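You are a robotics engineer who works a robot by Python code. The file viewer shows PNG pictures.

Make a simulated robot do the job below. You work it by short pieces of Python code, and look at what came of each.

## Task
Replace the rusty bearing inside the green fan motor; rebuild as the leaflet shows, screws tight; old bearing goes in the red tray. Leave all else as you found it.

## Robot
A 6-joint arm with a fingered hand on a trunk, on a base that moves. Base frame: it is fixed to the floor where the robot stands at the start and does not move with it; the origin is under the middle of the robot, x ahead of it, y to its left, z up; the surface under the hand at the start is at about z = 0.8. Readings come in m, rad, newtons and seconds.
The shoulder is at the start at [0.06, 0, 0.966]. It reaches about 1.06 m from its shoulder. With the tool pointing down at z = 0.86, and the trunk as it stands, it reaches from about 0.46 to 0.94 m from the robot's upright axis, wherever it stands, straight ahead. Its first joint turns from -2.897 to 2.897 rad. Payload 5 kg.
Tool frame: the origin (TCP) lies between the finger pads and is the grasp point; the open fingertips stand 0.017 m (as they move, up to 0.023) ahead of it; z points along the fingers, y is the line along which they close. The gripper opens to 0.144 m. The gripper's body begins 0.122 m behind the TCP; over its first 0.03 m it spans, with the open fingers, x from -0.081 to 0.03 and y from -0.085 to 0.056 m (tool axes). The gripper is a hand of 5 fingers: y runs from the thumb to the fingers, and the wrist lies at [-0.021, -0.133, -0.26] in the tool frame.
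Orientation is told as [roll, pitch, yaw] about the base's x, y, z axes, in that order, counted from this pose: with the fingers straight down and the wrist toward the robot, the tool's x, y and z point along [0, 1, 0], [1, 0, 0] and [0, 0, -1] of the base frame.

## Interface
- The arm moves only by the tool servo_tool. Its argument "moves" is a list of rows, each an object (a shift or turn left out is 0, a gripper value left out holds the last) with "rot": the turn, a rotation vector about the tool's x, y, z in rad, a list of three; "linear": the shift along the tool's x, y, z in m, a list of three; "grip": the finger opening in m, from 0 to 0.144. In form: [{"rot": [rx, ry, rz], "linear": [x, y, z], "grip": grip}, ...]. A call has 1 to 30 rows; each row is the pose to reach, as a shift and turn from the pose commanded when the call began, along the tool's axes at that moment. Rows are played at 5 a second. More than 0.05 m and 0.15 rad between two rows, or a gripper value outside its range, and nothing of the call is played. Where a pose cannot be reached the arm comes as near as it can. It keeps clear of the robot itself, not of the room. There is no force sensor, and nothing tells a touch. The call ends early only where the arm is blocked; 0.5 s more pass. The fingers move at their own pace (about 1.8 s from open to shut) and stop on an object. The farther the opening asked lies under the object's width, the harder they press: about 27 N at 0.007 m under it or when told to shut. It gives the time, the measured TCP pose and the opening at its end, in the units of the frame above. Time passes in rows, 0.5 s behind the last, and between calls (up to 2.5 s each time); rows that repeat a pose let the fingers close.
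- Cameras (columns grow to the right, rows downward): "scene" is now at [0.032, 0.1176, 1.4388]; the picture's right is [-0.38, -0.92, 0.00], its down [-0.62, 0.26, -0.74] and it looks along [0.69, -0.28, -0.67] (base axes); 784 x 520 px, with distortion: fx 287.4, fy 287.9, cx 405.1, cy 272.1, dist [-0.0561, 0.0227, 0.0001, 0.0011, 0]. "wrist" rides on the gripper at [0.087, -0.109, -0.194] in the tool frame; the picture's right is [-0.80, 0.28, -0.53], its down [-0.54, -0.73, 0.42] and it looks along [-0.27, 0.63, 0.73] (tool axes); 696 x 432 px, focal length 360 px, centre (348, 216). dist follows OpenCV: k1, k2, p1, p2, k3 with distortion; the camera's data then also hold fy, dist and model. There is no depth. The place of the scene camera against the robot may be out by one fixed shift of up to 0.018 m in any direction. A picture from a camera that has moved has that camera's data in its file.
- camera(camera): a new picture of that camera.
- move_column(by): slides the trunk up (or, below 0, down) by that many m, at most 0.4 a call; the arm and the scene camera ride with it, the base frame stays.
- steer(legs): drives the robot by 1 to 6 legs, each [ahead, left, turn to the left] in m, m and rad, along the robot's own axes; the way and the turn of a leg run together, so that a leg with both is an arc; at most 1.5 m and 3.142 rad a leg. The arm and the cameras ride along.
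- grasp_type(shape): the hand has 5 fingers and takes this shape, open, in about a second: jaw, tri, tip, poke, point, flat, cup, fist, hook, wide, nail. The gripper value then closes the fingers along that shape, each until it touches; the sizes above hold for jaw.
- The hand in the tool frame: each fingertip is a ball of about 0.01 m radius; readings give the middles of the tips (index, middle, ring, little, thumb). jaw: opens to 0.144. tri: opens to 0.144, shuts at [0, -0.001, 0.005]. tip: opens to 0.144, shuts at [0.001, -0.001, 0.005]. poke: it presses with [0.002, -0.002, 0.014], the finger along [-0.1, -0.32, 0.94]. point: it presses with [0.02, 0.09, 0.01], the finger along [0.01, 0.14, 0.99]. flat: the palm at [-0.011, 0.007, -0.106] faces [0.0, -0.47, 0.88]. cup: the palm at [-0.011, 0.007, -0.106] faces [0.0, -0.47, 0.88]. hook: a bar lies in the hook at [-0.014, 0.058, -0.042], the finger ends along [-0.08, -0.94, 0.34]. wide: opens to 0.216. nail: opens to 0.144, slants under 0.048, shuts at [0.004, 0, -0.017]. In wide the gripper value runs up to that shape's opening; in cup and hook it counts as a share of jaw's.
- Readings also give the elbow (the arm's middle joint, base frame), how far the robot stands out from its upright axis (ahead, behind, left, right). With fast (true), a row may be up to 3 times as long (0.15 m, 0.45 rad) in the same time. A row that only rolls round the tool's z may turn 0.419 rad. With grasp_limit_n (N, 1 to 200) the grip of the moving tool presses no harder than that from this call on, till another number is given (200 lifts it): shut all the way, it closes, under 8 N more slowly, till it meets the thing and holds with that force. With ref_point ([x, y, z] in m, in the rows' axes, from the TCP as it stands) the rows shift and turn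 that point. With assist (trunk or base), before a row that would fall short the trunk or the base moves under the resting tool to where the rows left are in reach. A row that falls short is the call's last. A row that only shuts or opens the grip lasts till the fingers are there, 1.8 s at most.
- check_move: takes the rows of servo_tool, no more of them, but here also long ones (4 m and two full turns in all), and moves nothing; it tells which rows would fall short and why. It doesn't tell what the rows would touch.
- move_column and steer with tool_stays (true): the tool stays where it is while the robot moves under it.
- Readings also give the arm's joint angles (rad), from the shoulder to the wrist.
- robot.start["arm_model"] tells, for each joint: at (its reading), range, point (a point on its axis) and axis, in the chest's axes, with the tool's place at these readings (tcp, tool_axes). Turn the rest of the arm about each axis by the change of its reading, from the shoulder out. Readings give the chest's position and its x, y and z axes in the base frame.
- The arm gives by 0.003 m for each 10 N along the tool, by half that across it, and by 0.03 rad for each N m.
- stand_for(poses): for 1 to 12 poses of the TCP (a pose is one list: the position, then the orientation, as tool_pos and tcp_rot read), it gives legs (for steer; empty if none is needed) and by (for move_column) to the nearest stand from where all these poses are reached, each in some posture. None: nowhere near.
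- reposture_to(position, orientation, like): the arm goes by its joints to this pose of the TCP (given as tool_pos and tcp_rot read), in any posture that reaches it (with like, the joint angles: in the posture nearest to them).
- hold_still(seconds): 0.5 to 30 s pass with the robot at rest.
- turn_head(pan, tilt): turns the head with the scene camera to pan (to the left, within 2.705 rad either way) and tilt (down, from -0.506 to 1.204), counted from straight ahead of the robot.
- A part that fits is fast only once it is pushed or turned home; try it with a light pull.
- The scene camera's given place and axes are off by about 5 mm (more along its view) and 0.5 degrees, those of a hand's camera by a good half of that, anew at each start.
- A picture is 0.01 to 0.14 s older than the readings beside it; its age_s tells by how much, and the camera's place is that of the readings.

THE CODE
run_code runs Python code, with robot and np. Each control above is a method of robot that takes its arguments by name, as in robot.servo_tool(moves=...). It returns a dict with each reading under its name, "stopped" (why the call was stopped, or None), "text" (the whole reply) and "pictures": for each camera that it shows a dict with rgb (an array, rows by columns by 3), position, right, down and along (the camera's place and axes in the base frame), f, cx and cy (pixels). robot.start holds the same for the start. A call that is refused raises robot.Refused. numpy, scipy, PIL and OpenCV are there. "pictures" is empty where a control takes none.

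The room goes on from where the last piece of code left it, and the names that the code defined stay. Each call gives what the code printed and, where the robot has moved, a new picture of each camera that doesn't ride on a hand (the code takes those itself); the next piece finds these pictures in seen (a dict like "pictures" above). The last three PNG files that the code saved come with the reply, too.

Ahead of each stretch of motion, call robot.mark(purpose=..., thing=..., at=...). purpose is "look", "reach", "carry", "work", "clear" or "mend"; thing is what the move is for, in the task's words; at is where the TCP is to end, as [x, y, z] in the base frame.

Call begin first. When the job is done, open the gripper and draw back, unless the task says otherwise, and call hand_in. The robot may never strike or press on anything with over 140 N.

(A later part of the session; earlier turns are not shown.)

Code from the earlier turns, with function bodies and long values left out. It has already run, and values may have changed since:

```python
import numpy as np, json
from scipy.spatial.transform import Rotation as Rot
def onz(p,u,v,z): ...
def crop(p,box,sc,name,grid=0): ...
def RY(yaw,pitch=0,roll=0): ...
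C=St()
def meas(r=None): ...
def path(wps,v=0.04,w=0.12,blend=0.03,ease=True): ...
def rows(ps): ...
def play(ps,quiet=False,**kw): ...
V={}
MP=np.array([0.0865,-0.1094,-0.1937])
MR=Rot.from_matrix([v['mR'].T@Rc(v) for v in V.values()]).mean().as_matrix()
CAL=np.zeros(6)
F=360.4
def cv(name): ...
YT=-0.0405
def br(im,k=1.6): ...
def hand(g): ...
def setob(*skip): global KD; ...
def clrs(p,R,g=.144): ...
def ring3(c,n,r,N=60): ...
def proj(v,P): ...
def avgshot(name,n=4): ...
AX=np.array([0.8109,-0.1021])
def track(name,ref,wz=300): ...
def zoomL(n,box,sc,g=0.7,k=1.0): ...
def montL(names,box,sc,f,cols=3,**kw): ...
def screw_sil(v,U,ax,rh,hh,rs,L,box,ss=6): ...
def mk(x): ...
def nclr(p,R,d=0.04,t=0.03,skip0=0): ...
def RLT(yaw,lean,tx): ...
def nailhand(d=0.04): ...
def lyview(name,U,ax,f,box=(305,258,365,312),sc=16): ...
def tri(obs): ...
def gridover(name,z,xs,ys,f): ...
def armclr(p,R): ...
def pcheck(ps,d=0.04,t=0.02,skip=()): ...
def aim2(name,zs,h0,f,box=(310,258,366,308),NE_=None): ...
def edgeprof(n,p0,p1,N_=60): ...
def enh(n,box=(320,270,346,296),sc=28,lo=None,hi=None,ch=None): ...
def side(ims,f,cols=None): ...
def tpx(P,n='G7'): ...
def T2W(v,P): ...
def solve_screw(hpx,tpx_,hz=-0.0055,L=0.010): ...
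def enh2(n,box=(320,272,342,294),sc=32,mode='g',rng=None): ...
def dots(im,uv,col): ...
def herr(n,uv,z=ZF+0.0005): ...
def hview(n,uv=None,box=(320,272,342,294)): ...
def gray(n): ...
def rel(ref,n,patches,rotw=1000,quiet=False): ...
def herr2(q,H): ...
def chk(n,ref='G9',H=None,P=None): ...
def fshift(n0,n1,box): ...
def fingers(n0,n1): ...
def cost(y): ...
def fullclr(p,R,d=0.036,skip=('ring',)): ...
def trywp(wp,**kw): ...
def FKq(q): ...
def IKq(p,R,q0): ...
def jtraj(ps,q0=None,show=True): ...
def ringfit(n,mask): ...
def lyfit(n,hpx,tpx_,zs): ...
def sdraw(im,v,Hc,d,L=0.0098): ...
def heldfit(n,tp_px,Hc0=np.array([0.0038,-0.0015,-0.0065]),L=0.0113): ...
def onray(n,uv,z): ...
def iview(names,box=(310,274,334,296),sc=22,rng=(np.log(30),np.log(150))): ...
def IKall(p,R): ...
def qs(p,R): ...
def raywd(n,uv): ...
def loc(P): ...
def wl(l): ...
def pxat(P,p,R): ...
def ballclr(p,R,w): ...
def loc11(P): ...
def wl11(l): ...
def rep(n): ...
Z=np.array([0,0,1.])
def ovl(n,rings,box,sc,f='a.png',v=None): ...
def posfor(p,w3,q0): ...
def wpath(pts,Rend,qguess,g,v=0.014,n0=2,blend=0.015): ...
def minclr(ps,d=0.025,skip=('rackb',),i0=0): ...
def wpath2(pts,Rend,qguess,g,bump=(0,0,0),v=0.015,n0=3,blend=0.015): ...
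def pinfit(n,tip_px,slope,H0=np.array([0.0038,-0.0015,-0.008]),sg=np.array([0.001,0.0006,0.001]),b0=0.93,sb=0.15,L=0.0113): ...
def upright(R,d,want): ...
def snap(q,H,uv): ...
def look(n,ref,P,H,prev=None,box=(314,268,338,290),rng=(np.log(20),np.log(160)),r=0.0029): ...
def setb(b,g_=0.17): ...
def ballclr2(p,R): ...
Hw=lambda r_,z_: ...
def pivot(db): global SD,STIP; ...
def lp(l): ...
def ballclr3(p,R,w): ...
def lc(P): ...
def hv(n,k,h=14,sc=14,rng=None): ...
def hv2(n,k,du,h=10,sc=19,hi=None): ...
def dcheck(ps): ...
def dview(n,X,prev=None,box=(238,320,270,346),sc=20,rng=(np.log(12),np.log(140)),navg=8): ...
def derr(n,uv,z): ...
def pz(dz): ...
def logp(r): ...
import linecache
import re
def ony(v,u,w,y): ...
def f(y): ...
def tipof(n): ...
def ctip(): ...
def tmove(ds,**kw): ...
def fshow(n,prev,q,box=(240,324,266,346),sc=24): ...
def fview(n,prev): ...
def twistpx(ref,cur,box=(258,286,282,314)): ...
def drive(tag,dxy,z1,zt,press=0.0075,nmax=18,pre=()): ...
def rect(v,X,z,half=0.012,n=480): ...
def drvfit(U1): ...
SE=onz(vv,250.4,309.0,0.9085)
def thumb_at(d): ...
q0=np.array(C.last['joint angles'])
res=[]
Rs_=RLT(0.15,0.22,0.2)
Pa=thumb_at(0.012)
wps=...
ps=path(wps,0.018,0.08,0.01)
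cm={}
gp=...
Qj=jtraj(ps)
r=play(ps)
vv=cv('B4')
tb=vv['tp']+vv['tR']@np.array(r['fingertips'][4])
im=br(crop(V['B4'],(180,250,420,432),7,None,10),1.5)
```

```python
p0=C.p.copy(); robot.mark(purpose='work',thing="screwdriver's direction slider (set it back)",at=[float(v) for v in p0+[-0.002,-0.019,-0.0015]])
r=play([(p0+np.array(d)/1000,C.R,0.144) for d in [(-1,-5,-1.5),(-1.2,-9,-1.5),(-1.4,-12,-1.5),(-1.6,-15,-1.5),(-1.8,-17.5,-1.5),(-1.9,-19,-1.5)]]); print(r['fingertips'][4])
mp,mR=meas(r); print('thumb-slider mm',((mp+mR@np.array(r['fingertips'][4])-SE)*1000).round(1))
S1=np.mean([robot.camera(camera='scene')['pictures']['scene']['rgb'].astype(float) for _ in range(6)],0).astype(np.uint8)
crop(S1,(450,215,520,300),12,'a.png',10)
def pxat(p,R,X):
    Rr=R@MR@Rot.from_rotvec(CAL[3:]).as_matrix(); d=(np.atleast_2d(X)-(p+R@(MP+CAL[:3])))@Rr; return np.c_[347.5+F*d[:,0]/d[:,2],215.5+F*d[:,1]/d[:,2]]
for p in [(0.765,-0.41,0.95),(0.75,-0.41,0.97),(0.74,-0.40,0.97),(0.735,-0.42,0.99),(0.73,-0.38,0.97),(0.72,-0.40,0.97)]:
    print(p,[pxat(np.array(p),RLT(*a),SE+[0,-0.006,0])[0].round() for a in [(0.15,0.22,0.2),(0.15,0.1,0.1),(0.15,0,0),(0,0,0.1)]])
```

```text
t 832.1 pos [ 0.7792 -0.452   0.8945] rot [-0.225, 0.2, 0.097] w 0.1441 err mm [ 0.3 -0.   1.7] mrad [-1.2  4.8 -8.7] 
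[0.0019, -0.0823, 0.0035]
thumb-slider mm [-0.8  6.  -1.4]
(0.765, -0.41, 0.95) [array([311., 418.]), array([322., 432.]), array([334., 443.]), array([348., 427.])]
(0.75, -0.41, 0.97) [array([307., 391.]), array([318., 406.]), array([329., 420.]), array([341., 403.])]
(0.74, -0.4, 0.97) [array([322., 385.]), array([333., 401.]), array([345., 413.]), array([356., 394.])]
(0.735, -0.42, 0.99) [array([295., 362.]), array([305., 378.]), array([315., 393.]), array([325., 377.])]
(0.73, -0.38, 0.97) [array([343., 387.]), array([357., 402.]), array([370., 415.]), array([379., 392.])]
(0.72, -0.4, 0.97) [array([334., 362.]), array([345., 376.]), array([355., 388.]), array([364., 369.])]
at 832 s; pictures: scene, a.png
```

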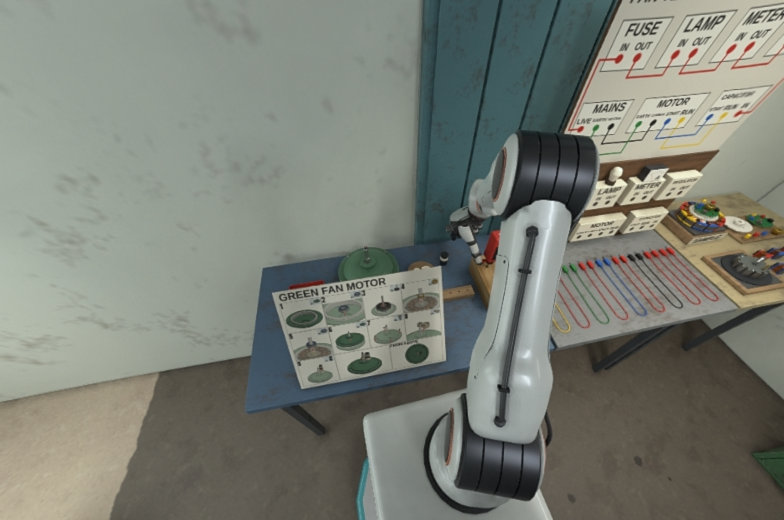

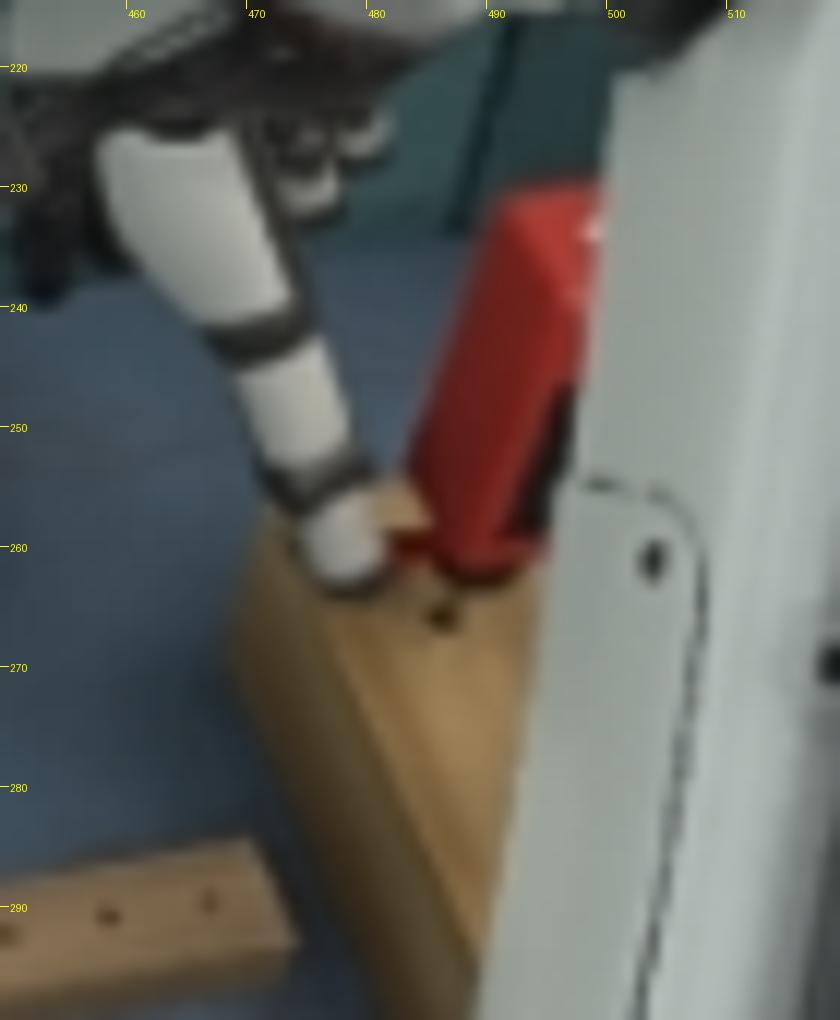

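```python
for e in C.log:
    t,cp,cR,mp,mR=e[:5]
    if 715<t<748: print(t,'cmd',cp.round(4),'meas',mp.round(4),'err',((mp-cp)*1000).round(1))
cells={k:''.join(v[2]) for k,v in linecache.cache.items() if isinstance(k,str) and re.fullmatch(r'code\d+',k)}
for k in sorted(cells,key=lambda k:int(k[4:])):
    if 570<int(k[4:])<590 and ('slider' in cells[k] or 'switch' in cells[k]): print('-----',k); print(cells[k][:1100])
```

```text
715.3 cmd [ 0.881  -0.1769  0.8362] meas [ 0.8819 -0.1777  0.8385] err [ 0.9 -0.8  2.3]
717.0 cmd [ 0.881  -0.1769  0.8362] meas [ 0.8813 -0.1767  0.8387] err [0.3 0.2 2.5]
718.8 cmd [ 0.8803 -0.1769  0.8354] meas [ 0.8802 -0.1773  0.8361] err [-0.1 -0.4  0.7]
719.4 cmd [ 0.8817 -0.1747  0.8356] meas [ 0.8817 -0.1757  0.8378] err [-0.  -1.   2.2]
721.1 cmd [ 0.8817 -0.1747  0.8356] meas [ 0.8816 -0.1754  0.8377] err [-0.1 -0.7  2.1]
722.0 cmd [ 0.8804 -0.1732  0.8343] meas [ 0.8828 -0.1725  0.8364] err [2.4 0.7 2.1]
723.7 cmd [ 0.8804 -0.1732  0.8343] meas [ 0.8802 -0.1743  0.8366] err [-0.2 -1.1  2.3]
724.5 cmd [ 0.8804 -0.1732  0.8343] meas [ 0.8801 -0.1743  0.8366] err [-0.3 -1.1  2.3]
730.3 cmd [ 0.7013 -0.5438  0.8895] meas [ 0.7022 -0.5446  0.8906] err [ 0.9 -0.8  1.1]
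732.0 cmd [ 0.7016 -0.5248  0.8885] meas [ 0.7021 -0.5258  0.8891] err [ 0.5 -1.   0.6]
735.0 cmd [ 0.7   -0.494  1.062] meas [ 0.7011 -0.4933  1.0643] err [1.1 0.7 2.3]
742.0 cmd [ 0.701  -0.4935  0.9625] meas [ 0.7012 -0.495   0.9634] err [ 0.2 -1.5  0.9]
743.9 cmd [ 0.701  -0.4935  0.9625] meas [ 0.7009 -0.4951  0.9632] err [-0.1 -1.6  0.7]
745.5 cmd [ 0.702  -0.4912  1.0575] meas [ 0.7029 -0.4934  1.0592] err [ 0.9 -2.2  1.7]
----- code574
R_,qq=posfor(ps[12][0],np.array([-0.70,0.03,0.13]),jt[13]); ps[12]=(ps[12][0],R_,0.0)
robot.mark(purpose='reach',thing="red screwdriver's direction switch",at=psw.tolist())
r=play(ps,grasp_limit_n=10); print(r['joint angles'],r['fingertips'])
avgshot('Q0',6); v=cv('Q0')
Image.fromarray(V['Q0']['rgb']).resize((1392,864),Image.BICUBIC).save('b.png')
cor=np.array([[0.699+dx,-0.5285,0.908+dz] for dx in(-.004,.004) for dz in (-.0044,.0044)])
im=enh2('Q0',(290,235,370,315),12,'c',(np.log(10),np.log(200))); dots(im,proj(v,cor),(255,255,0)); im.save('a.png')

----- code575
dsw=np.array([np.sin(-YT),np.cos(YT),0])
p0=C.p+np.array([-0.0005,0,-0.001])
robot.mark(purpose='work',thing="red screwdriver's direction switch",at=(p0+dsw*0.0205).tolist())
play(path([(p0+dsw*0.007,C.R,0.0),(p0+dsw*0.019,C.R,0.0)],v=0.004,blend=0.001))
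avgshot('Q1',4); print(C.last['fingertips'])
v1=cv('Q1'); P_=np.array([onz(v,296,86.5,1.024),onz(v,266,284,0.869),onz(v,167,342,0.994)]); print(proj(v1,P_))
crop(V['Q1'],(100,20,420,400),3,'a.png',20)
at 832 s; pictures: none, as the robot has not moved
```

```python
def scn(n=6): return np.mean([robot.camera(camera='scene')['pictures']['scene']['rgb'].astype(float) for _ in range(n)],0).astype(np.uint8)
avgshot('B5',4)
r=play([(p0+np.array(d)/1000,C.R,0.144) for d in [(-2,-21.5,-1.5),(-2.1,-24,-1.5),(-2.2,-26,-1.5)]]); print(r['fingertips'][4])
mp,mR=meas(r); print('thumb-slider mm',((mp+mR@np.array(r['fingertips'][4])-SE)*1000).round(1))
S2=scn(); avgshot('B6',4)
side([crop(S,(455,220,510,295),14,None,10) for S in (S1,S2)],'a.png',2)
for n,uv in (('B4',(323.3,348.0)),): Kc=onz(cv(n),*uv,0.869); print(Kc)
side([dots(im,proj(cv(n),Kc),(255,0,0)) or im for n in ('B4','B5','B6') for im in [enh2(n,(280,310,340,370),10,'c',(np.log(25),np.log(255)))]],'b.png',3)
```

```text
t 833.8 pos [ 0.7796 -0.4587  0.8942] rot [-0.224, 0.201, 0.102] w 0.1441 err mm [1.  0.3 1.4] mrad [-0.3  5.9 -3.9] 
[0.0014, -0.083, 0.0033]
thumb-slider mm [-1.  -1.6 -1.2]
[ 0.7525 -0.4648  0.869 ]
at 834 s; pictures: scene, a.png, b.png
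```

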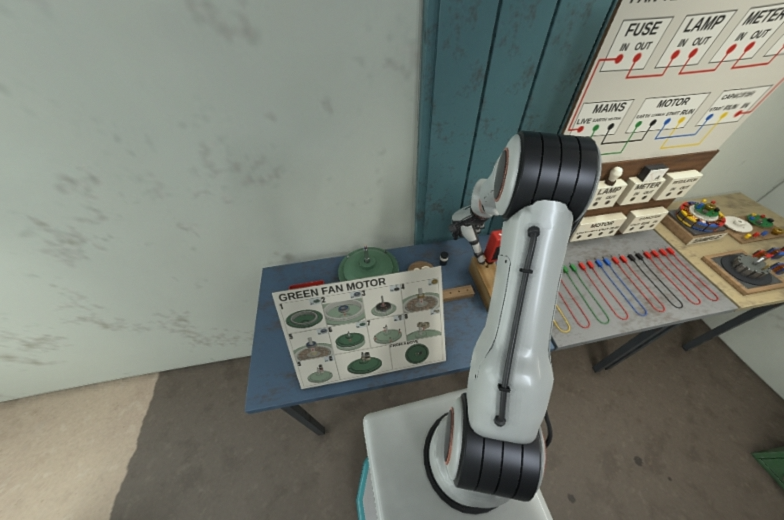

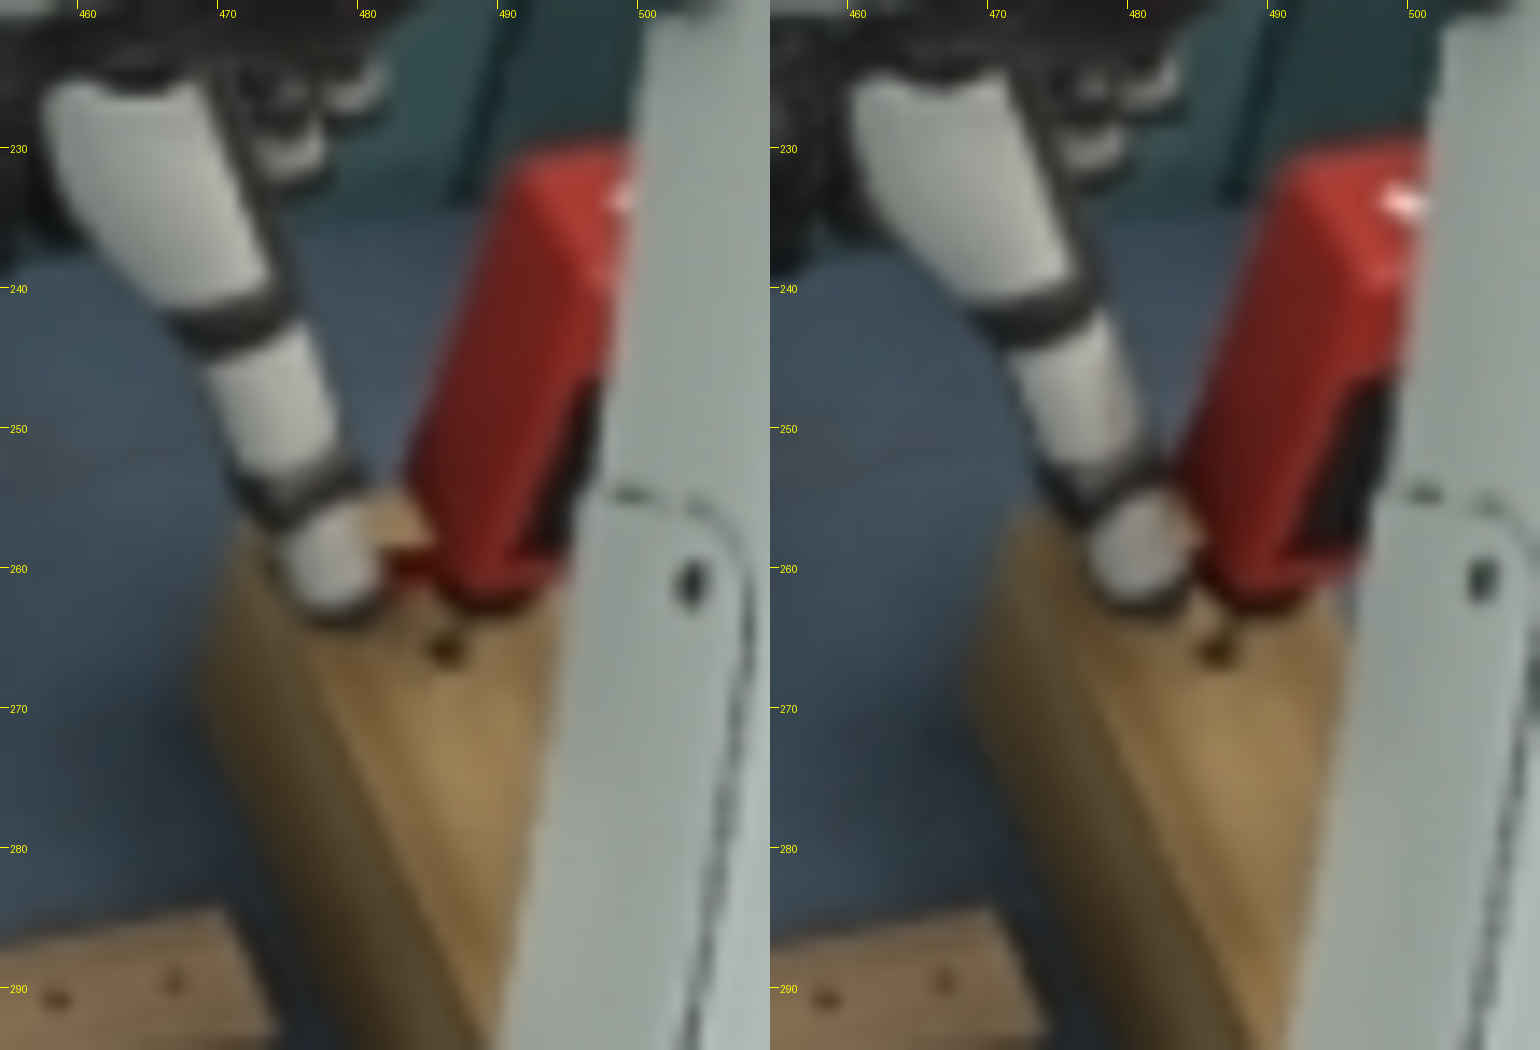

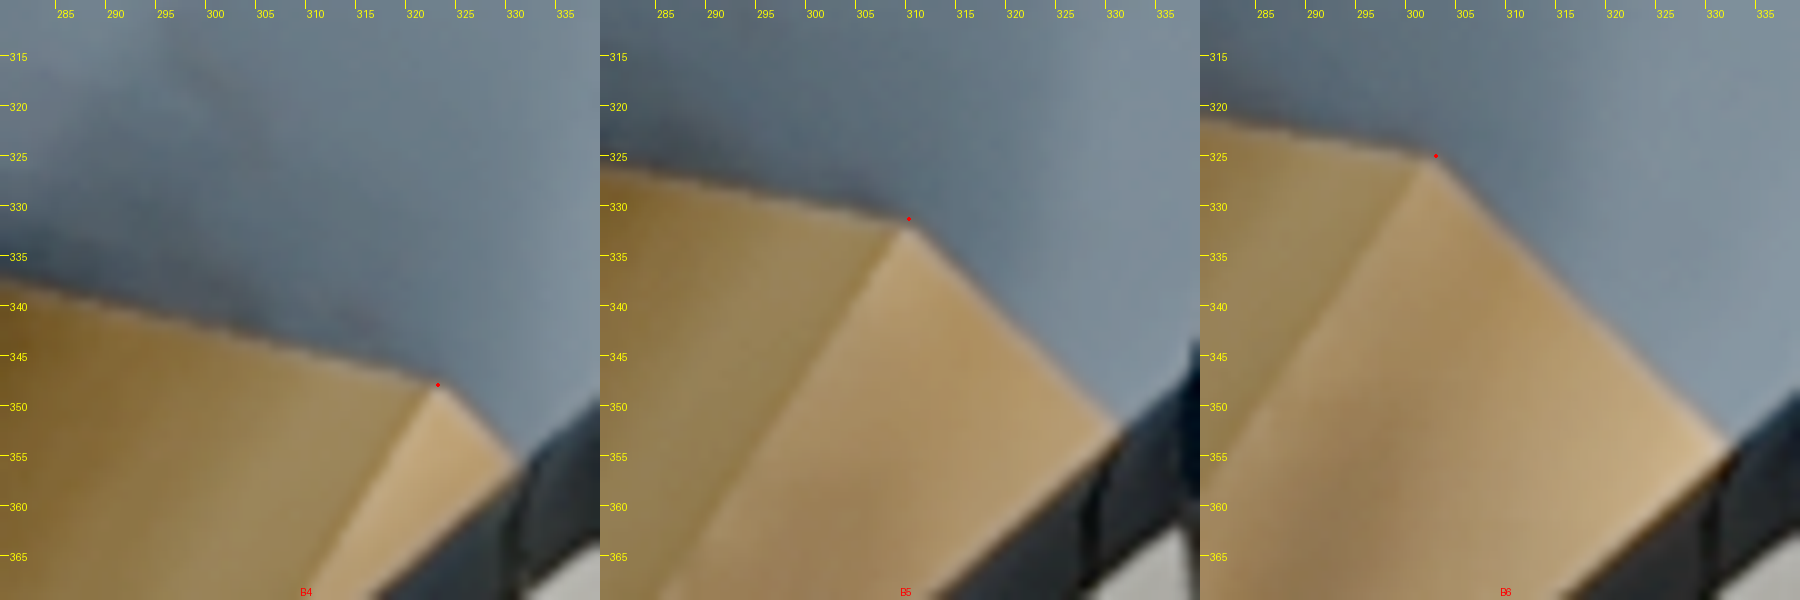

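```python
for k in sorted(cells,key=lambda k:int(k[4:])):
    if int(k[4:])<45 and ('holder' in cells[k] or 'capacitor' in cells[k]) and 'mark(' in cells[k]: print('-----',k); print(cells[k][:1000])
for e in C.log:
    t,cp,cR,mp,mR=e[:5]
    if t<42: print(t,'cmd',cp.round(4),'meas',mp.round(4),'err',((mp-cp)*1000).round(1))
side([br(crop(V[n],(250,200,410,370),3.9,None,20),1.3) for n in ['h0','h1','h2','h3','h4','h5']],'a.png',3)
side([br(crop(V[n],(250,200,410,370),3.9,None,20),1.3) for n in ['c0','c1','c2','c3','c4','c5']],'b.png',3)
```

```text
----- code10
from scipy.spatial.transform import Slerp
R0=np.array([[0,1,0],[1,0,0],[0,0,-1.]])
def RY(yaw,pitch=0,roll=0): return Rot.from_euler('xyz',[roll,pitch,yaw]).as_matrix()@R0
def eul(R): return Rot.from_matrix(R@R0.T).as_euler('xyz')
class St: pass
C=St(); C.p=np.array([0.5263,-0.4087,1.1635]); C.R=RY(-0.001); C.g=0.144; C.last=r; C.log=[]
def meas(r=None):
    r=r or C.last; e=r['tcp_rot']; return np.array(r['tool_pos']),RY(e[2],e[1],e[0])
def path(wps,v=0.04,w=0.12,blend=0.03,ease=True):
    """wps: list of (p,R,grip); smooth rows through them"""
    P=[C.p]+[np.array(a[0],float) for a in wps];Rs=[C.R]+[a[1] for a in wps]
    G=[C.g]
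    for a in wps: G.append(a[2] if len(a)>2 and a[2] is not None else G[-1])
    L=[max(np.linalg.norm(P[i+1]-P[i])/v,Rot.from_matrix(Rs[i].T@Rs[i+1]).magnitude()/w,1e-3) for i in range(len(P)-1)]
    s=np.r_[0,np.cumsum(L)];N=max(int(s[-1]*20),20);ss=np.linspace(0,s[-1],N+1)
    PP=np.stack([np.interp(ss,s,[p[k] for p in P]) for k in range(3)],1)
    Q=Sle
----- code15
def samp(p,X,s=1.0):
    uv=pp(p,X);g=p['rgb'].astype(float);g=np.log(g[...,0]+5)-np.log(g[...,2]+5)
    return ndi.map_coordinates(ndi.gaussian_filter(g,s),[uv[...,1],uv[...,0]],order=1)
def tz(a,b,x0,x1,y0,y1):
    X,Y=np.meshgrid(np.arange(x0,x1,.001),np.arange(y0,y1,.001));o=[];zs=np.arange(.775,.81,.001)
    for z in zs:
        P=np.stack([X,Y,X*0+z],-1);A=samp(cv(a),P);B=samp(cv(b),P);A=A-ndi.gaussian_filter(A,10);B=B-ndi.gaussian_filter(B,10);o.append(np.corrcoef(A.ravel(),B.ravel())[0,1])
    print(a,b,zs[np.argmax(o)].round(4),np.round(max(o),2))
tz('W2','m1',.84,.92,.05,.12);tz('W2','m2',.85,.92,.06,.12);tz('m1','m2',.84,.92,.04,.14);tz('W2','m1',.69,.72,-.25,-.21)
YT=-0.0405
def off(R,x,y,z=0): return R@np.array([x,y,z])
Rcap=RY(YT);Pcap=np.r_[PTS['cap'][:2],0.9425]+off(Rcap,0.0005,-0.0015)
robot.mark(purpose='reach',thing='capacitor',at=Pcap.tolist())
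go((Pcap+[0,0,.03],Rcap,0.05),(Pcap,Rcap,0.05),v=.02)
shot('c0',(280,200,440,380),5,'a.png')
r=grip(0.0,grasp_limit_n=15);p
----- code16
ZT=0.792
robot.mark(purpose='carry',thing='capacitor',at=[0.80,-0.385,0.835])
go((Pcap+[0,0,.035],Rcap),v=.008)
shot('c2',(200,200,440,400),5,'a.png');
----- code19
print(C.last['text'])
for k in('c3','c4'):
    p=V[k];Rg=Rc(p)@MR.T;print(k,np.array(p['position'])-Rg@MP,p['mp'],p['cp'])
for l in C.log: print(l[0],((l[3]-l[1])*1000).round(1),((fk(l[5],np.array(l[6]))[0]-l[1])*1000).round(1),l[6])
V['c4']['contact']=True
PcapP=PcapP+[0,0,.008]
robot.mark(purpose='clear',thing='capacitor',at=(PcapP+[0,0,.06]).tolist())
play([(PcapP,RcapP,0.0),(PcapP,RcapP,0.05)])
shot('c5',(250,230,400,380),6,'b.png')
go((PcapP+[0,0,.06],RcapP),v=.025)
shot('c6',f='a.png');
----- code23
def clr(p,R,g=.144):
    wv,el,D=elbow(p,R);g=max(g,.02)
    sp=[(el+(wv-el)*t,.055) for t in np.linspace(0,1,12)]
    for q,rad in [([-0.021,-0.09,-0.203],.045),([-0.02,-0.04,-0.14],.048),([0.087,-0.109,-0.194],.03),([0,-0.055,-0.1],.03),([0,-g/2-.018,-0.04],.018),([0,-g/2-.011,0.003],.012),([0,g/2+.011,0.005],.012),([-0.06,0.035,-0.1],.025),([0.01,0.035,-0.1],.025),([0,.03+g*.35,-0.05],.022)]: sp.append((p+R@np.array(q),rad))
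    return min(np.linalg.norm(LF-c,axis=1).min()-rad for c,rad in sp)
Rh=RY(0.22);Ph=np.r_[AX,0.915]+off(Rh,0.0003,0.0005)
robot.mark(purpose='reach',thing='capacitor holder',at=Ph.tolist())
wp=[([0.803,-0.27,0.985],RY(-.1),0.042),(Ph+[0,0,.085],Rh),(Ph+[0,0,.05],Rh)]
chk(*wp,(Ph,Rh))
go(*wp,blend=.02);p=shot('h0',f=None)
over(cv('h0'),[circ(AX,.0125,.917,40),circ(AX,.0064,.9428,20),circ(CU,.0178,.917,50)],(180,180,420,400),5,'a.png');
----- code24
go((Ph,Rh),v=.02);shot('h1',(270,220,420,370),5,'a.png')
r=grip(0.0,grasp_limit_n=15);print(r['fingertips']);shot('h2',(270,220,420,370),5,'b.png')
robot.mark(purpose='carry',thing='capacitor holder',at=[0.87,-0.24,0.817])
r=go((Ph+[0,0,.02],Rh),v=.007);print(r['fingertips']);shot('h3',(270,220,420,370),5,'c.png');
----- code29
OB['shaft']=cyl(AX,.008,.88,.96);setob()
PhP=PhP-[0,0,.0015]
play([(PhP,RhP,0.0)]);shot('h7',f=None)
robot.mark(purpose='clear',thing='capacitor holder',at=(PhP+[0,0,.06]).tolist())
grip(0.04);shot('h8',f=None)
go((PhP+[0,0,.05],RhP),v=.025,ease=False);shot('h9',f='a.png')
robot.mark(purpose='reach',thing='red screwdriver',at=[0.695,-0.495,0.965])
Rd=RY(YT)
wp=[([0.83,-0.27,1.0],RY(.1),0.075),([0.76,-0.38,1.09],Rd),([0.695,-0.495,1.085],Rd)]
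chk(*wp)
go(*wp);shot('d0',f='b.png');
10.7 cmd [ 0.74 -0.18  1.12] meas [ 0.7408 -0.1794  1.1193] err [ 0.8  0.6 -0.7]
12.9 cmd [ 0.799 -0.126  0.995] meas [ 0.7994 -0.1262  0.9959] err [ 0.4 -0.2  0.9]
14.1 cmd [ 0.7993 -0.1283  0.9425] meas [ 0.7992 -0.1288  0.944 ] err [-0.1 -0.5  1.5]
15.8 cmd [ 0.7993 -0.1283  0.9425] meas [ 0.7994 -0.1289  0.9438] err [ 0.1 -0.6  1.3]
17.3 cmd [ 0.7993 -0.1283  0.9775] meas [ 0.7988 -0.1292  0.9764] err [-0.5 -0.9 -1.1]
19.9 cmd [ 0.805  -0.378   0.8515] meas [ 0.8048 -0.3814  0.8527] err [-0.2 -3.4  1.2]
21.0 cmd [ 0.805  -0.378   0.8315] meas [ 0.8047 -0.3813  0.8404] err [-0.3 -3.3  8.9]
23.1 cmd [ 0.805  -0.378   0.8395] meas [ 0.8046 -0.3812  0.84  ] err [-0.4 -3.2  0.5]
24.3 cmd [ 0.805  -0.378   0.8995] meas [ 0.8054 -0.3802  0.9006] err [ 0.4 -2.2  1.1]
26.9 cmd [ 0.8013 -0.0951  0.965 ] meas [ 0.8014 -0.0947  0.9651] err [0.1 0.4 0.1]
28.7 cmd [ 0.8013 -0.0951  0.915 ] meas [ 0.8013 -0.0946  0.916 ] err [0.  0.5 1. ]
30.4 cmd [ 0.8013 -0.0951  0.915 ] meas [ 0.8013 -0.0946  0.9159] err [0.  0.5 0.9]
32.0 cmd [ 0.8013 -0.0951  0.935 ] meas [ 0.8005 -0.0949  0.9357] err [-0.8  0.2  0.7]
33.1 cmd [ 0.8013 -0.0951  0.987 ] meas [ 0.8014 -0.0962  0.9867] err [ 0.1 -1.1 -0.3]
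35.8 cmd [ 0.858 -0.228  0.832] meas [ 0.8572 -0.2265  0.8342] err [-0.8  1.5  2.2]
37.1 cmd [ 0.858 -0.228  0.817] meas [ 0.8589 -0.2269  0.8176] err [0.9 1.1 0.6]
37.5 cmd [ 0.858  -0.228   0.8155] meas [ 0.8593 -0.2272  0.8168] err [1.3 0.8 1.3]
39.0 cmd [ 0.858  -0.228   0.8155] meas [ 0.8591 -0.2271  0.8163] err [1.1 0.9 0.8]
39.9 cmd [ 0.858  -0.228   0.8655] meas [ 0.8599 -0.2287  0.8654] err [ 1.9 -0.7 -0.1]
at 834 s; pictures: a.png, b.png
```

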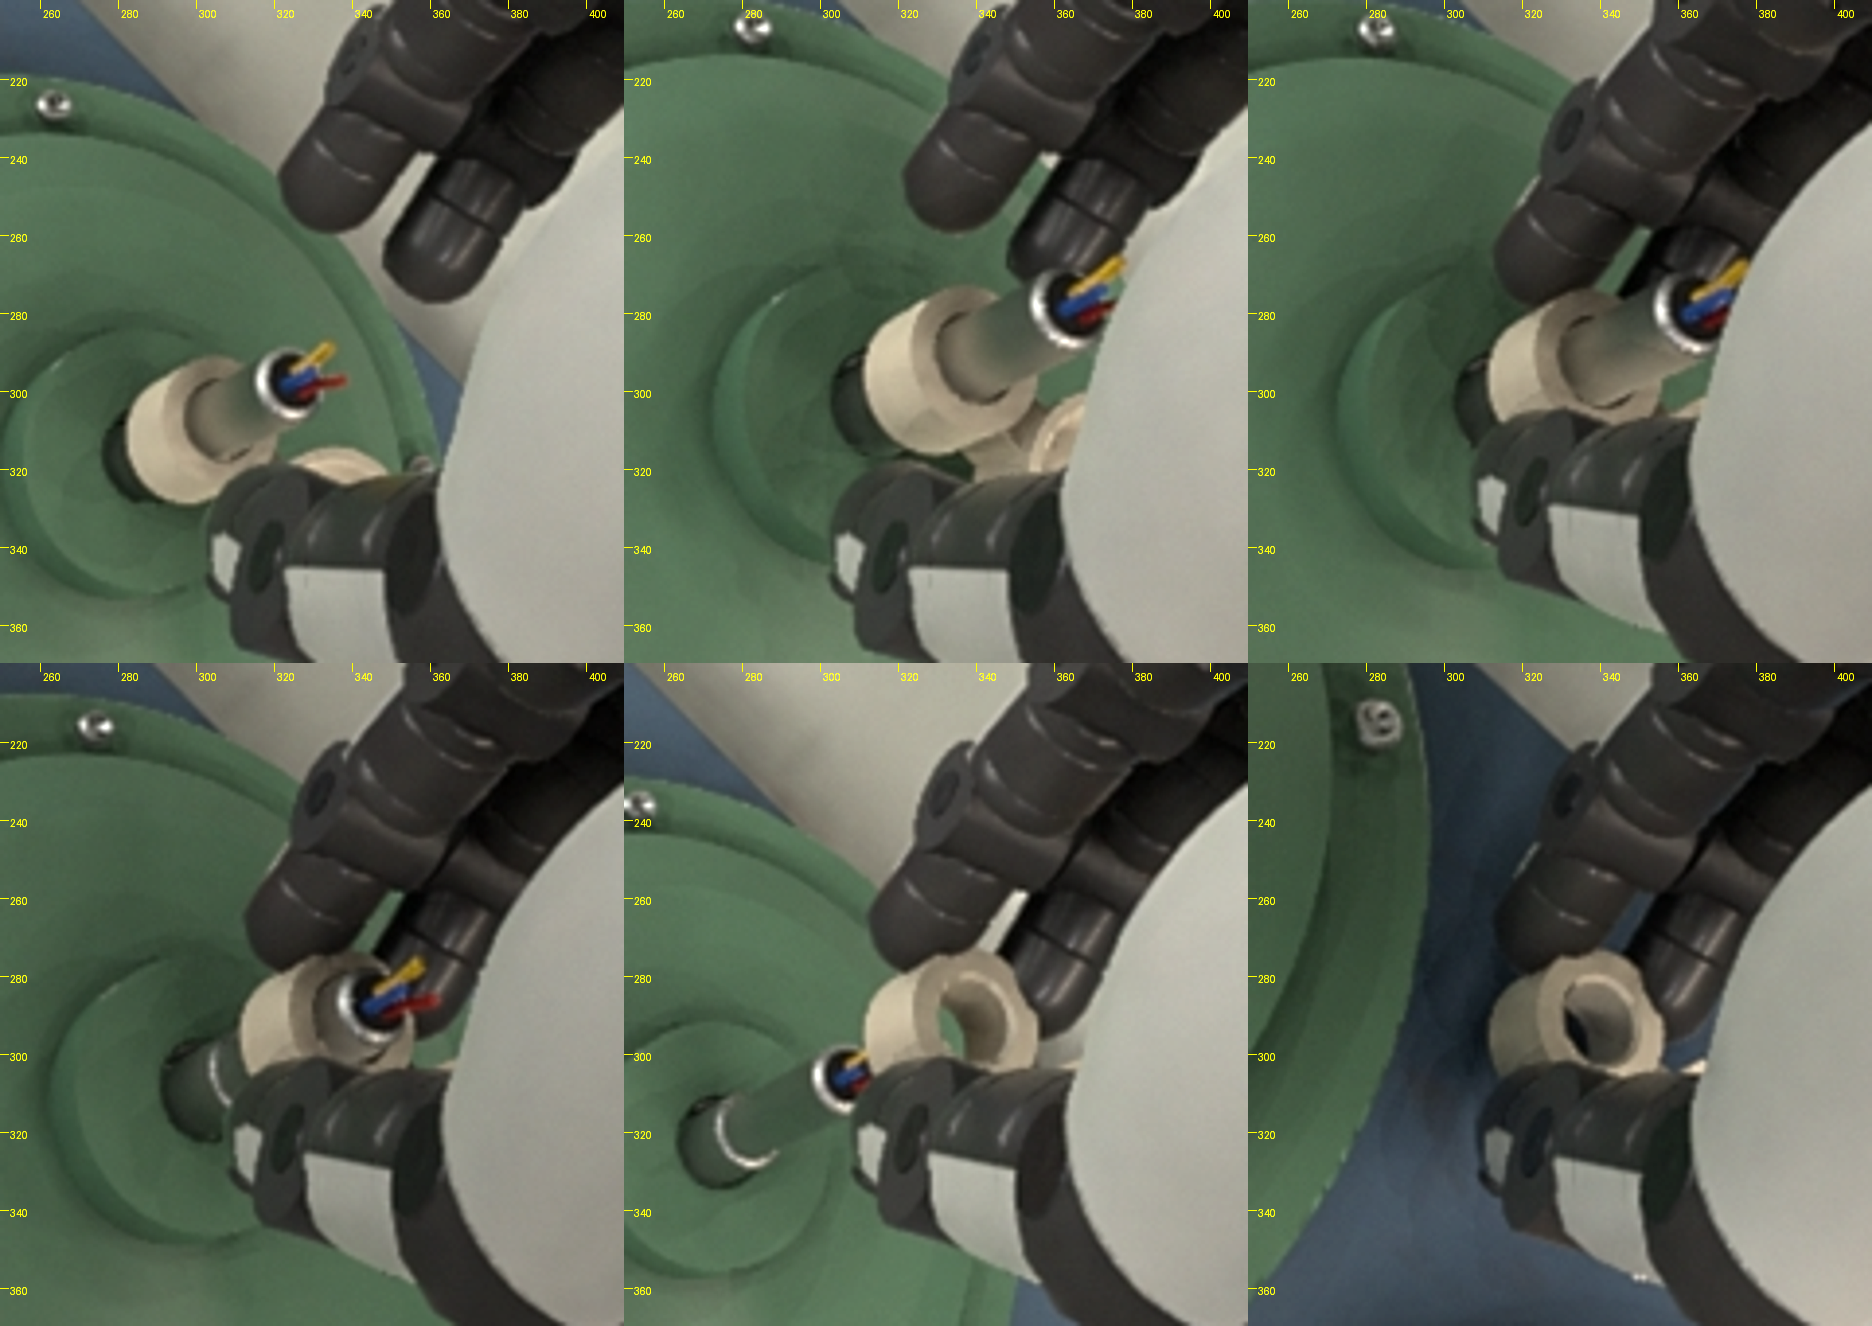

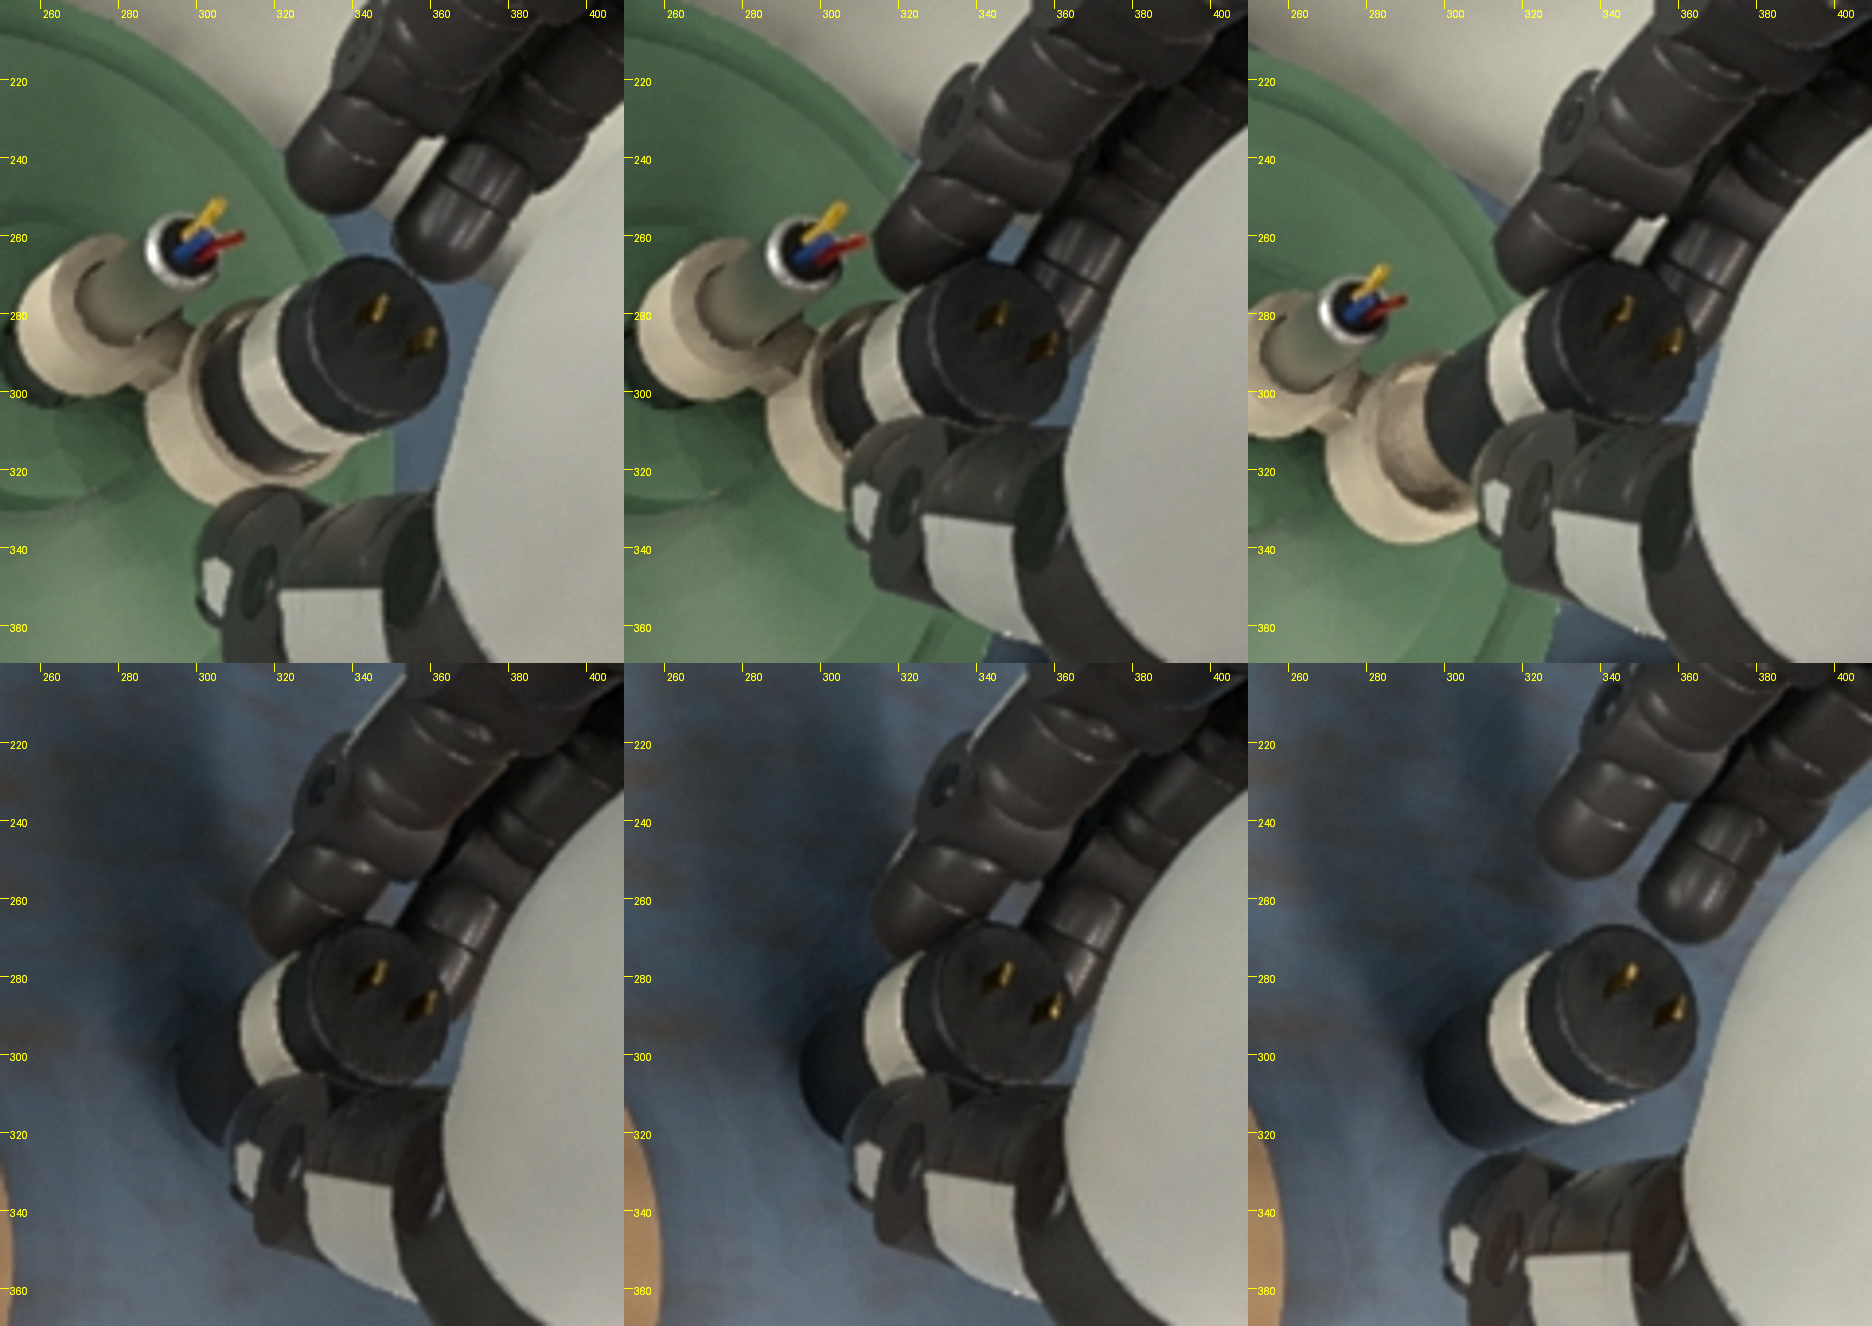

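```python
COL=np.array([0.7633,-0.2646])
for Rg in (RY(0.13),RLT(0.13,0,0.1),RLT(-0.0,0,0.0)):
    Pg=np.r_[COL,0.838]; c=clrs(Pg,Rg,0.042); print({k:round(v,3) for k,v in c.items() if v<0.05},IKq(Pg,Rg,np.array(C.last['joint angles'])).round(2))
Rg=RY(0.13); Pg=np.r_[COL,0.838]+Rg@[0.0003,0.0005,0]
first=[(p0+np.array([-2.3,-27.5,-1.5])/1000,C.R,0.144),(p0+np.array([-2,-20,-1])/1000,C.R,0.144),(p0+np.array([-1,-8,3])/1000,C.R,0.144)]
sv=(C.p.copy(),C.R.copy(),C.g); C.p=first[-1][0]
wps=[(C.p+[0,0.03,0.012],C.R,0.144),([0.772,-0.34,0.915],RLT(0.14,0.08,0.08),0.042),(Pg+[0,-0.004,0.06],Rg,0.042),(Pg+[0,0,0.032],Rg,0.042)]
ps=first+path(wps,0.02,0.08,0.012); C.p,C.R,C.g=sv
gp=C.g; cm={}
for p,R,g_ in ps[2:]:
    gp=gp+np.clip(g_-gp,-0.016,0.016); c=clrs(p,R,gp)
    for k,v in c.items(): cm[k]=round(min(cm.get(k,9),v),3)
print(len(ps),cm); Qj=jtraj(ps); print(robot.check_move(moves=rows(ps))['text'].split('\n')[0])
```

```text
{'leaf': 0.017, 'dome': 0.04, 'ring': 0.002, 'holder': 0.009} [ 0.22  0.6   0.    2.05 -0.97 -0.28  0.81]
{'leaf': 0.041, 'dome': 0.038, 'ring': -0.001, 'holder': 0.009} [ 0.2   0.62  0.    1.97  1.33  0.2  -1.72]
{'leaf': 0.007, 'cap': 0.05, 'dome': 0.044, 'ring': 0.002, 'holder': 0.01} [ 0.19  0.59  0.    2.07 -0.56 -0.23  0.52]
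15 {'leaf': 0.025, 'yel': 0.069, 'block': 0.032, 'wall': 0.054, 'shaft': 0.121, 'cap': 0.045, 'dome': 0.048, 'ring': 0.034, 'holder': 0.018, 'rackb': 0.071, 'red2': 0.022}
end [ 0.22  0.53  0.    2.06  1.79  0.25 -2.21] min|q5| 0.24 max step [0.03 0.03 0.   0.04 0.23 0.02 0.21] q4 range 0.03 1.79 q6 range -2.21 -0.73
every row is in reach
at 834 s; pictures: scene
```

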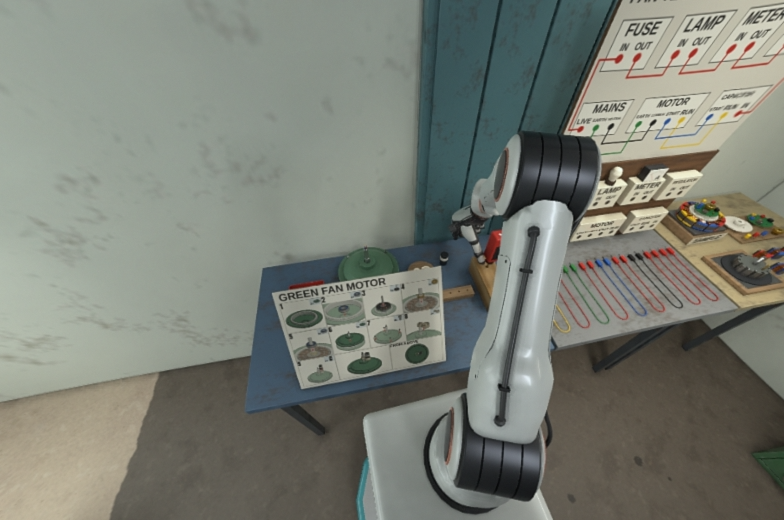

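```python
def simseq(wps,q,p,R):
    sv=(C.p.copy(),C.R.copy(),C.g); C.p,C.R=p,R; pp_=path(wps,0.012,0.08,0.01); C.p,C.R,C.g=sv; return jtraj(pp_,q)[-1],pp_[-1][0],pp_[-1][1]
print([ (j.get('range')) for j in robot.start['arm_model']['joints']] if 'joints' in robot.start['arm_model'] else robot.start['arm_model'].keys())
CUP=AX+np.array([-0.0024,-0.0328]); st=(Qj[-1],ps[-1][0],ps[-1][1])
st=simseq([(Pg,Rg,0.04)],*st)
st=simseq([(Pg+[0,0,0.06],Rg),([0.79,-0.18,0.985],RY(0.2)),(np.r_[AX,0.985],RY(0.22))],*st)
st=simseq([(np.r_[AX,0.915],RY(0.22))],*st)
st2=simseq([(np.r_[AX,0.985],RY(0.22))],*st)
for yc in (-0.45,-0.1,0.2):
    print('cap yaw',yc); st=simseq([([0.806,-0.25,0.97],RY((0.22+yc)/2)),([0.804,-0.38,0.90],RY(yc)),([0.804,-0.38,0.84],RY(yc))],*st2)
    st=simseq([([0.804,-0.37,0.90],RY(yc)),([0.806,-0.2,0.99],RY(YT)),(np.r_[CUP,0.985],RY(YT)),(np.r_[CUP,0.944],RY(YT))],*st)
```

```text
dict_keys(['at', 'range', 'point', 'axis', 'slides', 'tcp', 'tool_axes'])
end [ 0.22  0.6   0.    2.04  2.03  0.28 -2.47] min|q5| 0.25 max step [0.   0.03 0.   0.   0.08 0.01 0.09] q4 range 1.79 2.03 q6 range -2.47 -2.21
end [-0.1   0.38  0.    1.9   0.28  0.26 -0.5 ] min|q5| 0.23 max step [0.02 0.03 0.   0.01 0.11 0.01 0.11] q4 range 0.28 2.03 q6 range -2.47 -0.5
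end [-0.1   0.51  0.    1.92  0.83  0.11 -0.98] min|q5| 0.11 max step [0.   0.02 0.   0.   0.14 0.03 0.13] q4 range 0.28 0.83 q6 range -0.98 -0.5
end [-0.1   0.38  0.    1.9   0.28  0.26 -0.5 ] min|q5| 0.11 max step [0.   0.02 0.   0.   0.14 0.03 0.13] q4 range 0.28 0.83 q6 range -0.98 -0.5
cap yaw -0.45
end [ 0.28  0.68  0.    1.88 -2.15  0.14  2.22] min|q5| 0.12 max step [0.02 0.03 0.   0.01 0.21 0.01 0.21] q4 range -2.15 0.28 q6 range -0.5 2.22
end [-0.1   0.43  0.    1.96 -0.71  0.16  0.74] min|q5| 0.13 max step [0.02 0.03 0.   0.01 0.19 0.03 0.19] q4 range -2.15 -0.11 q6 range 0.01 2.22
cap yaw -0.1
end [ 0.37  0.7   0.    1.85  1.74  0.19 -2.05] min|q5| 0.18 max step [0.02 0.03 0.   0.01 0.13 0.01 0.13] q4 range 0.28 1.74 q6 range -2.05 -0.5
end [-0.1   0.43  0.    1.96 -0.71  0.16  0.74] min|q5| 0.16 max step [0.02 0.03 0.   0.01 0.13 0.03 0.13] q4 range -0.71 1.74 q6 range -2.05 0.74
cap yaw 0.2
end [ 0.43  0.74  0.    1.76  1.23  0.43 -1.96] min|q5| 0.26 max step [0.02 0.02 0.   0.01 0.06 0.01 0.08] q4 range 0.28 1.23 q6 range -1.96 -0.5
end [-0.1   0.43  0.    1.96 -0.71  0.16  0.74] min|q5| 0.16 max step [0.03 0.03 0.   0.02 0.14 0.03 0.17] q4 range -0.71 1.23 q6 range -1.96 0.74
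at 834 s; pictures: none, as the robot has not moved
```

```python
r=play(ps[:1],quiet=True)
robot.mark(purpose='reach',thing='capacitor holder',at=[float(v) for v in Pg])
r=play(ps[1:]); avgshot('H0',8); vv=cv('H0')
im=br(crop(V['H0'],(240,230,400,390),9,None,10),1.3); im.info['box']=(240,230,400,390); im.info['sc']=9
dots(im,proj(vv,ring3(np.r_[COL,0.840],Z,0.0125,40)),(255,0,0)); dots(im,proj(vv,ring3(np.r_[COL,0.840],Z,0.0072,30)),(255,0,0)); dots(im,proj(vv,ring3(np.r_[0.758,-0.297,0.843],Z,0.0175,50)),(0,0,255)); im.save('a.png')
S3=scn(8); crop(S3,(465,220,525,300),14,'b.png',10)
```

```text
t 837.7 pos [ 0.7646 -0.2638  0.872 ] rot [0.002, 0.004, 0.128] w 0.0417 err mm [0.8 0.4 2. ] mrad [ 1.5  4.2 -2. ]
at 838 s; pictures: scene, a.png, b.png
```

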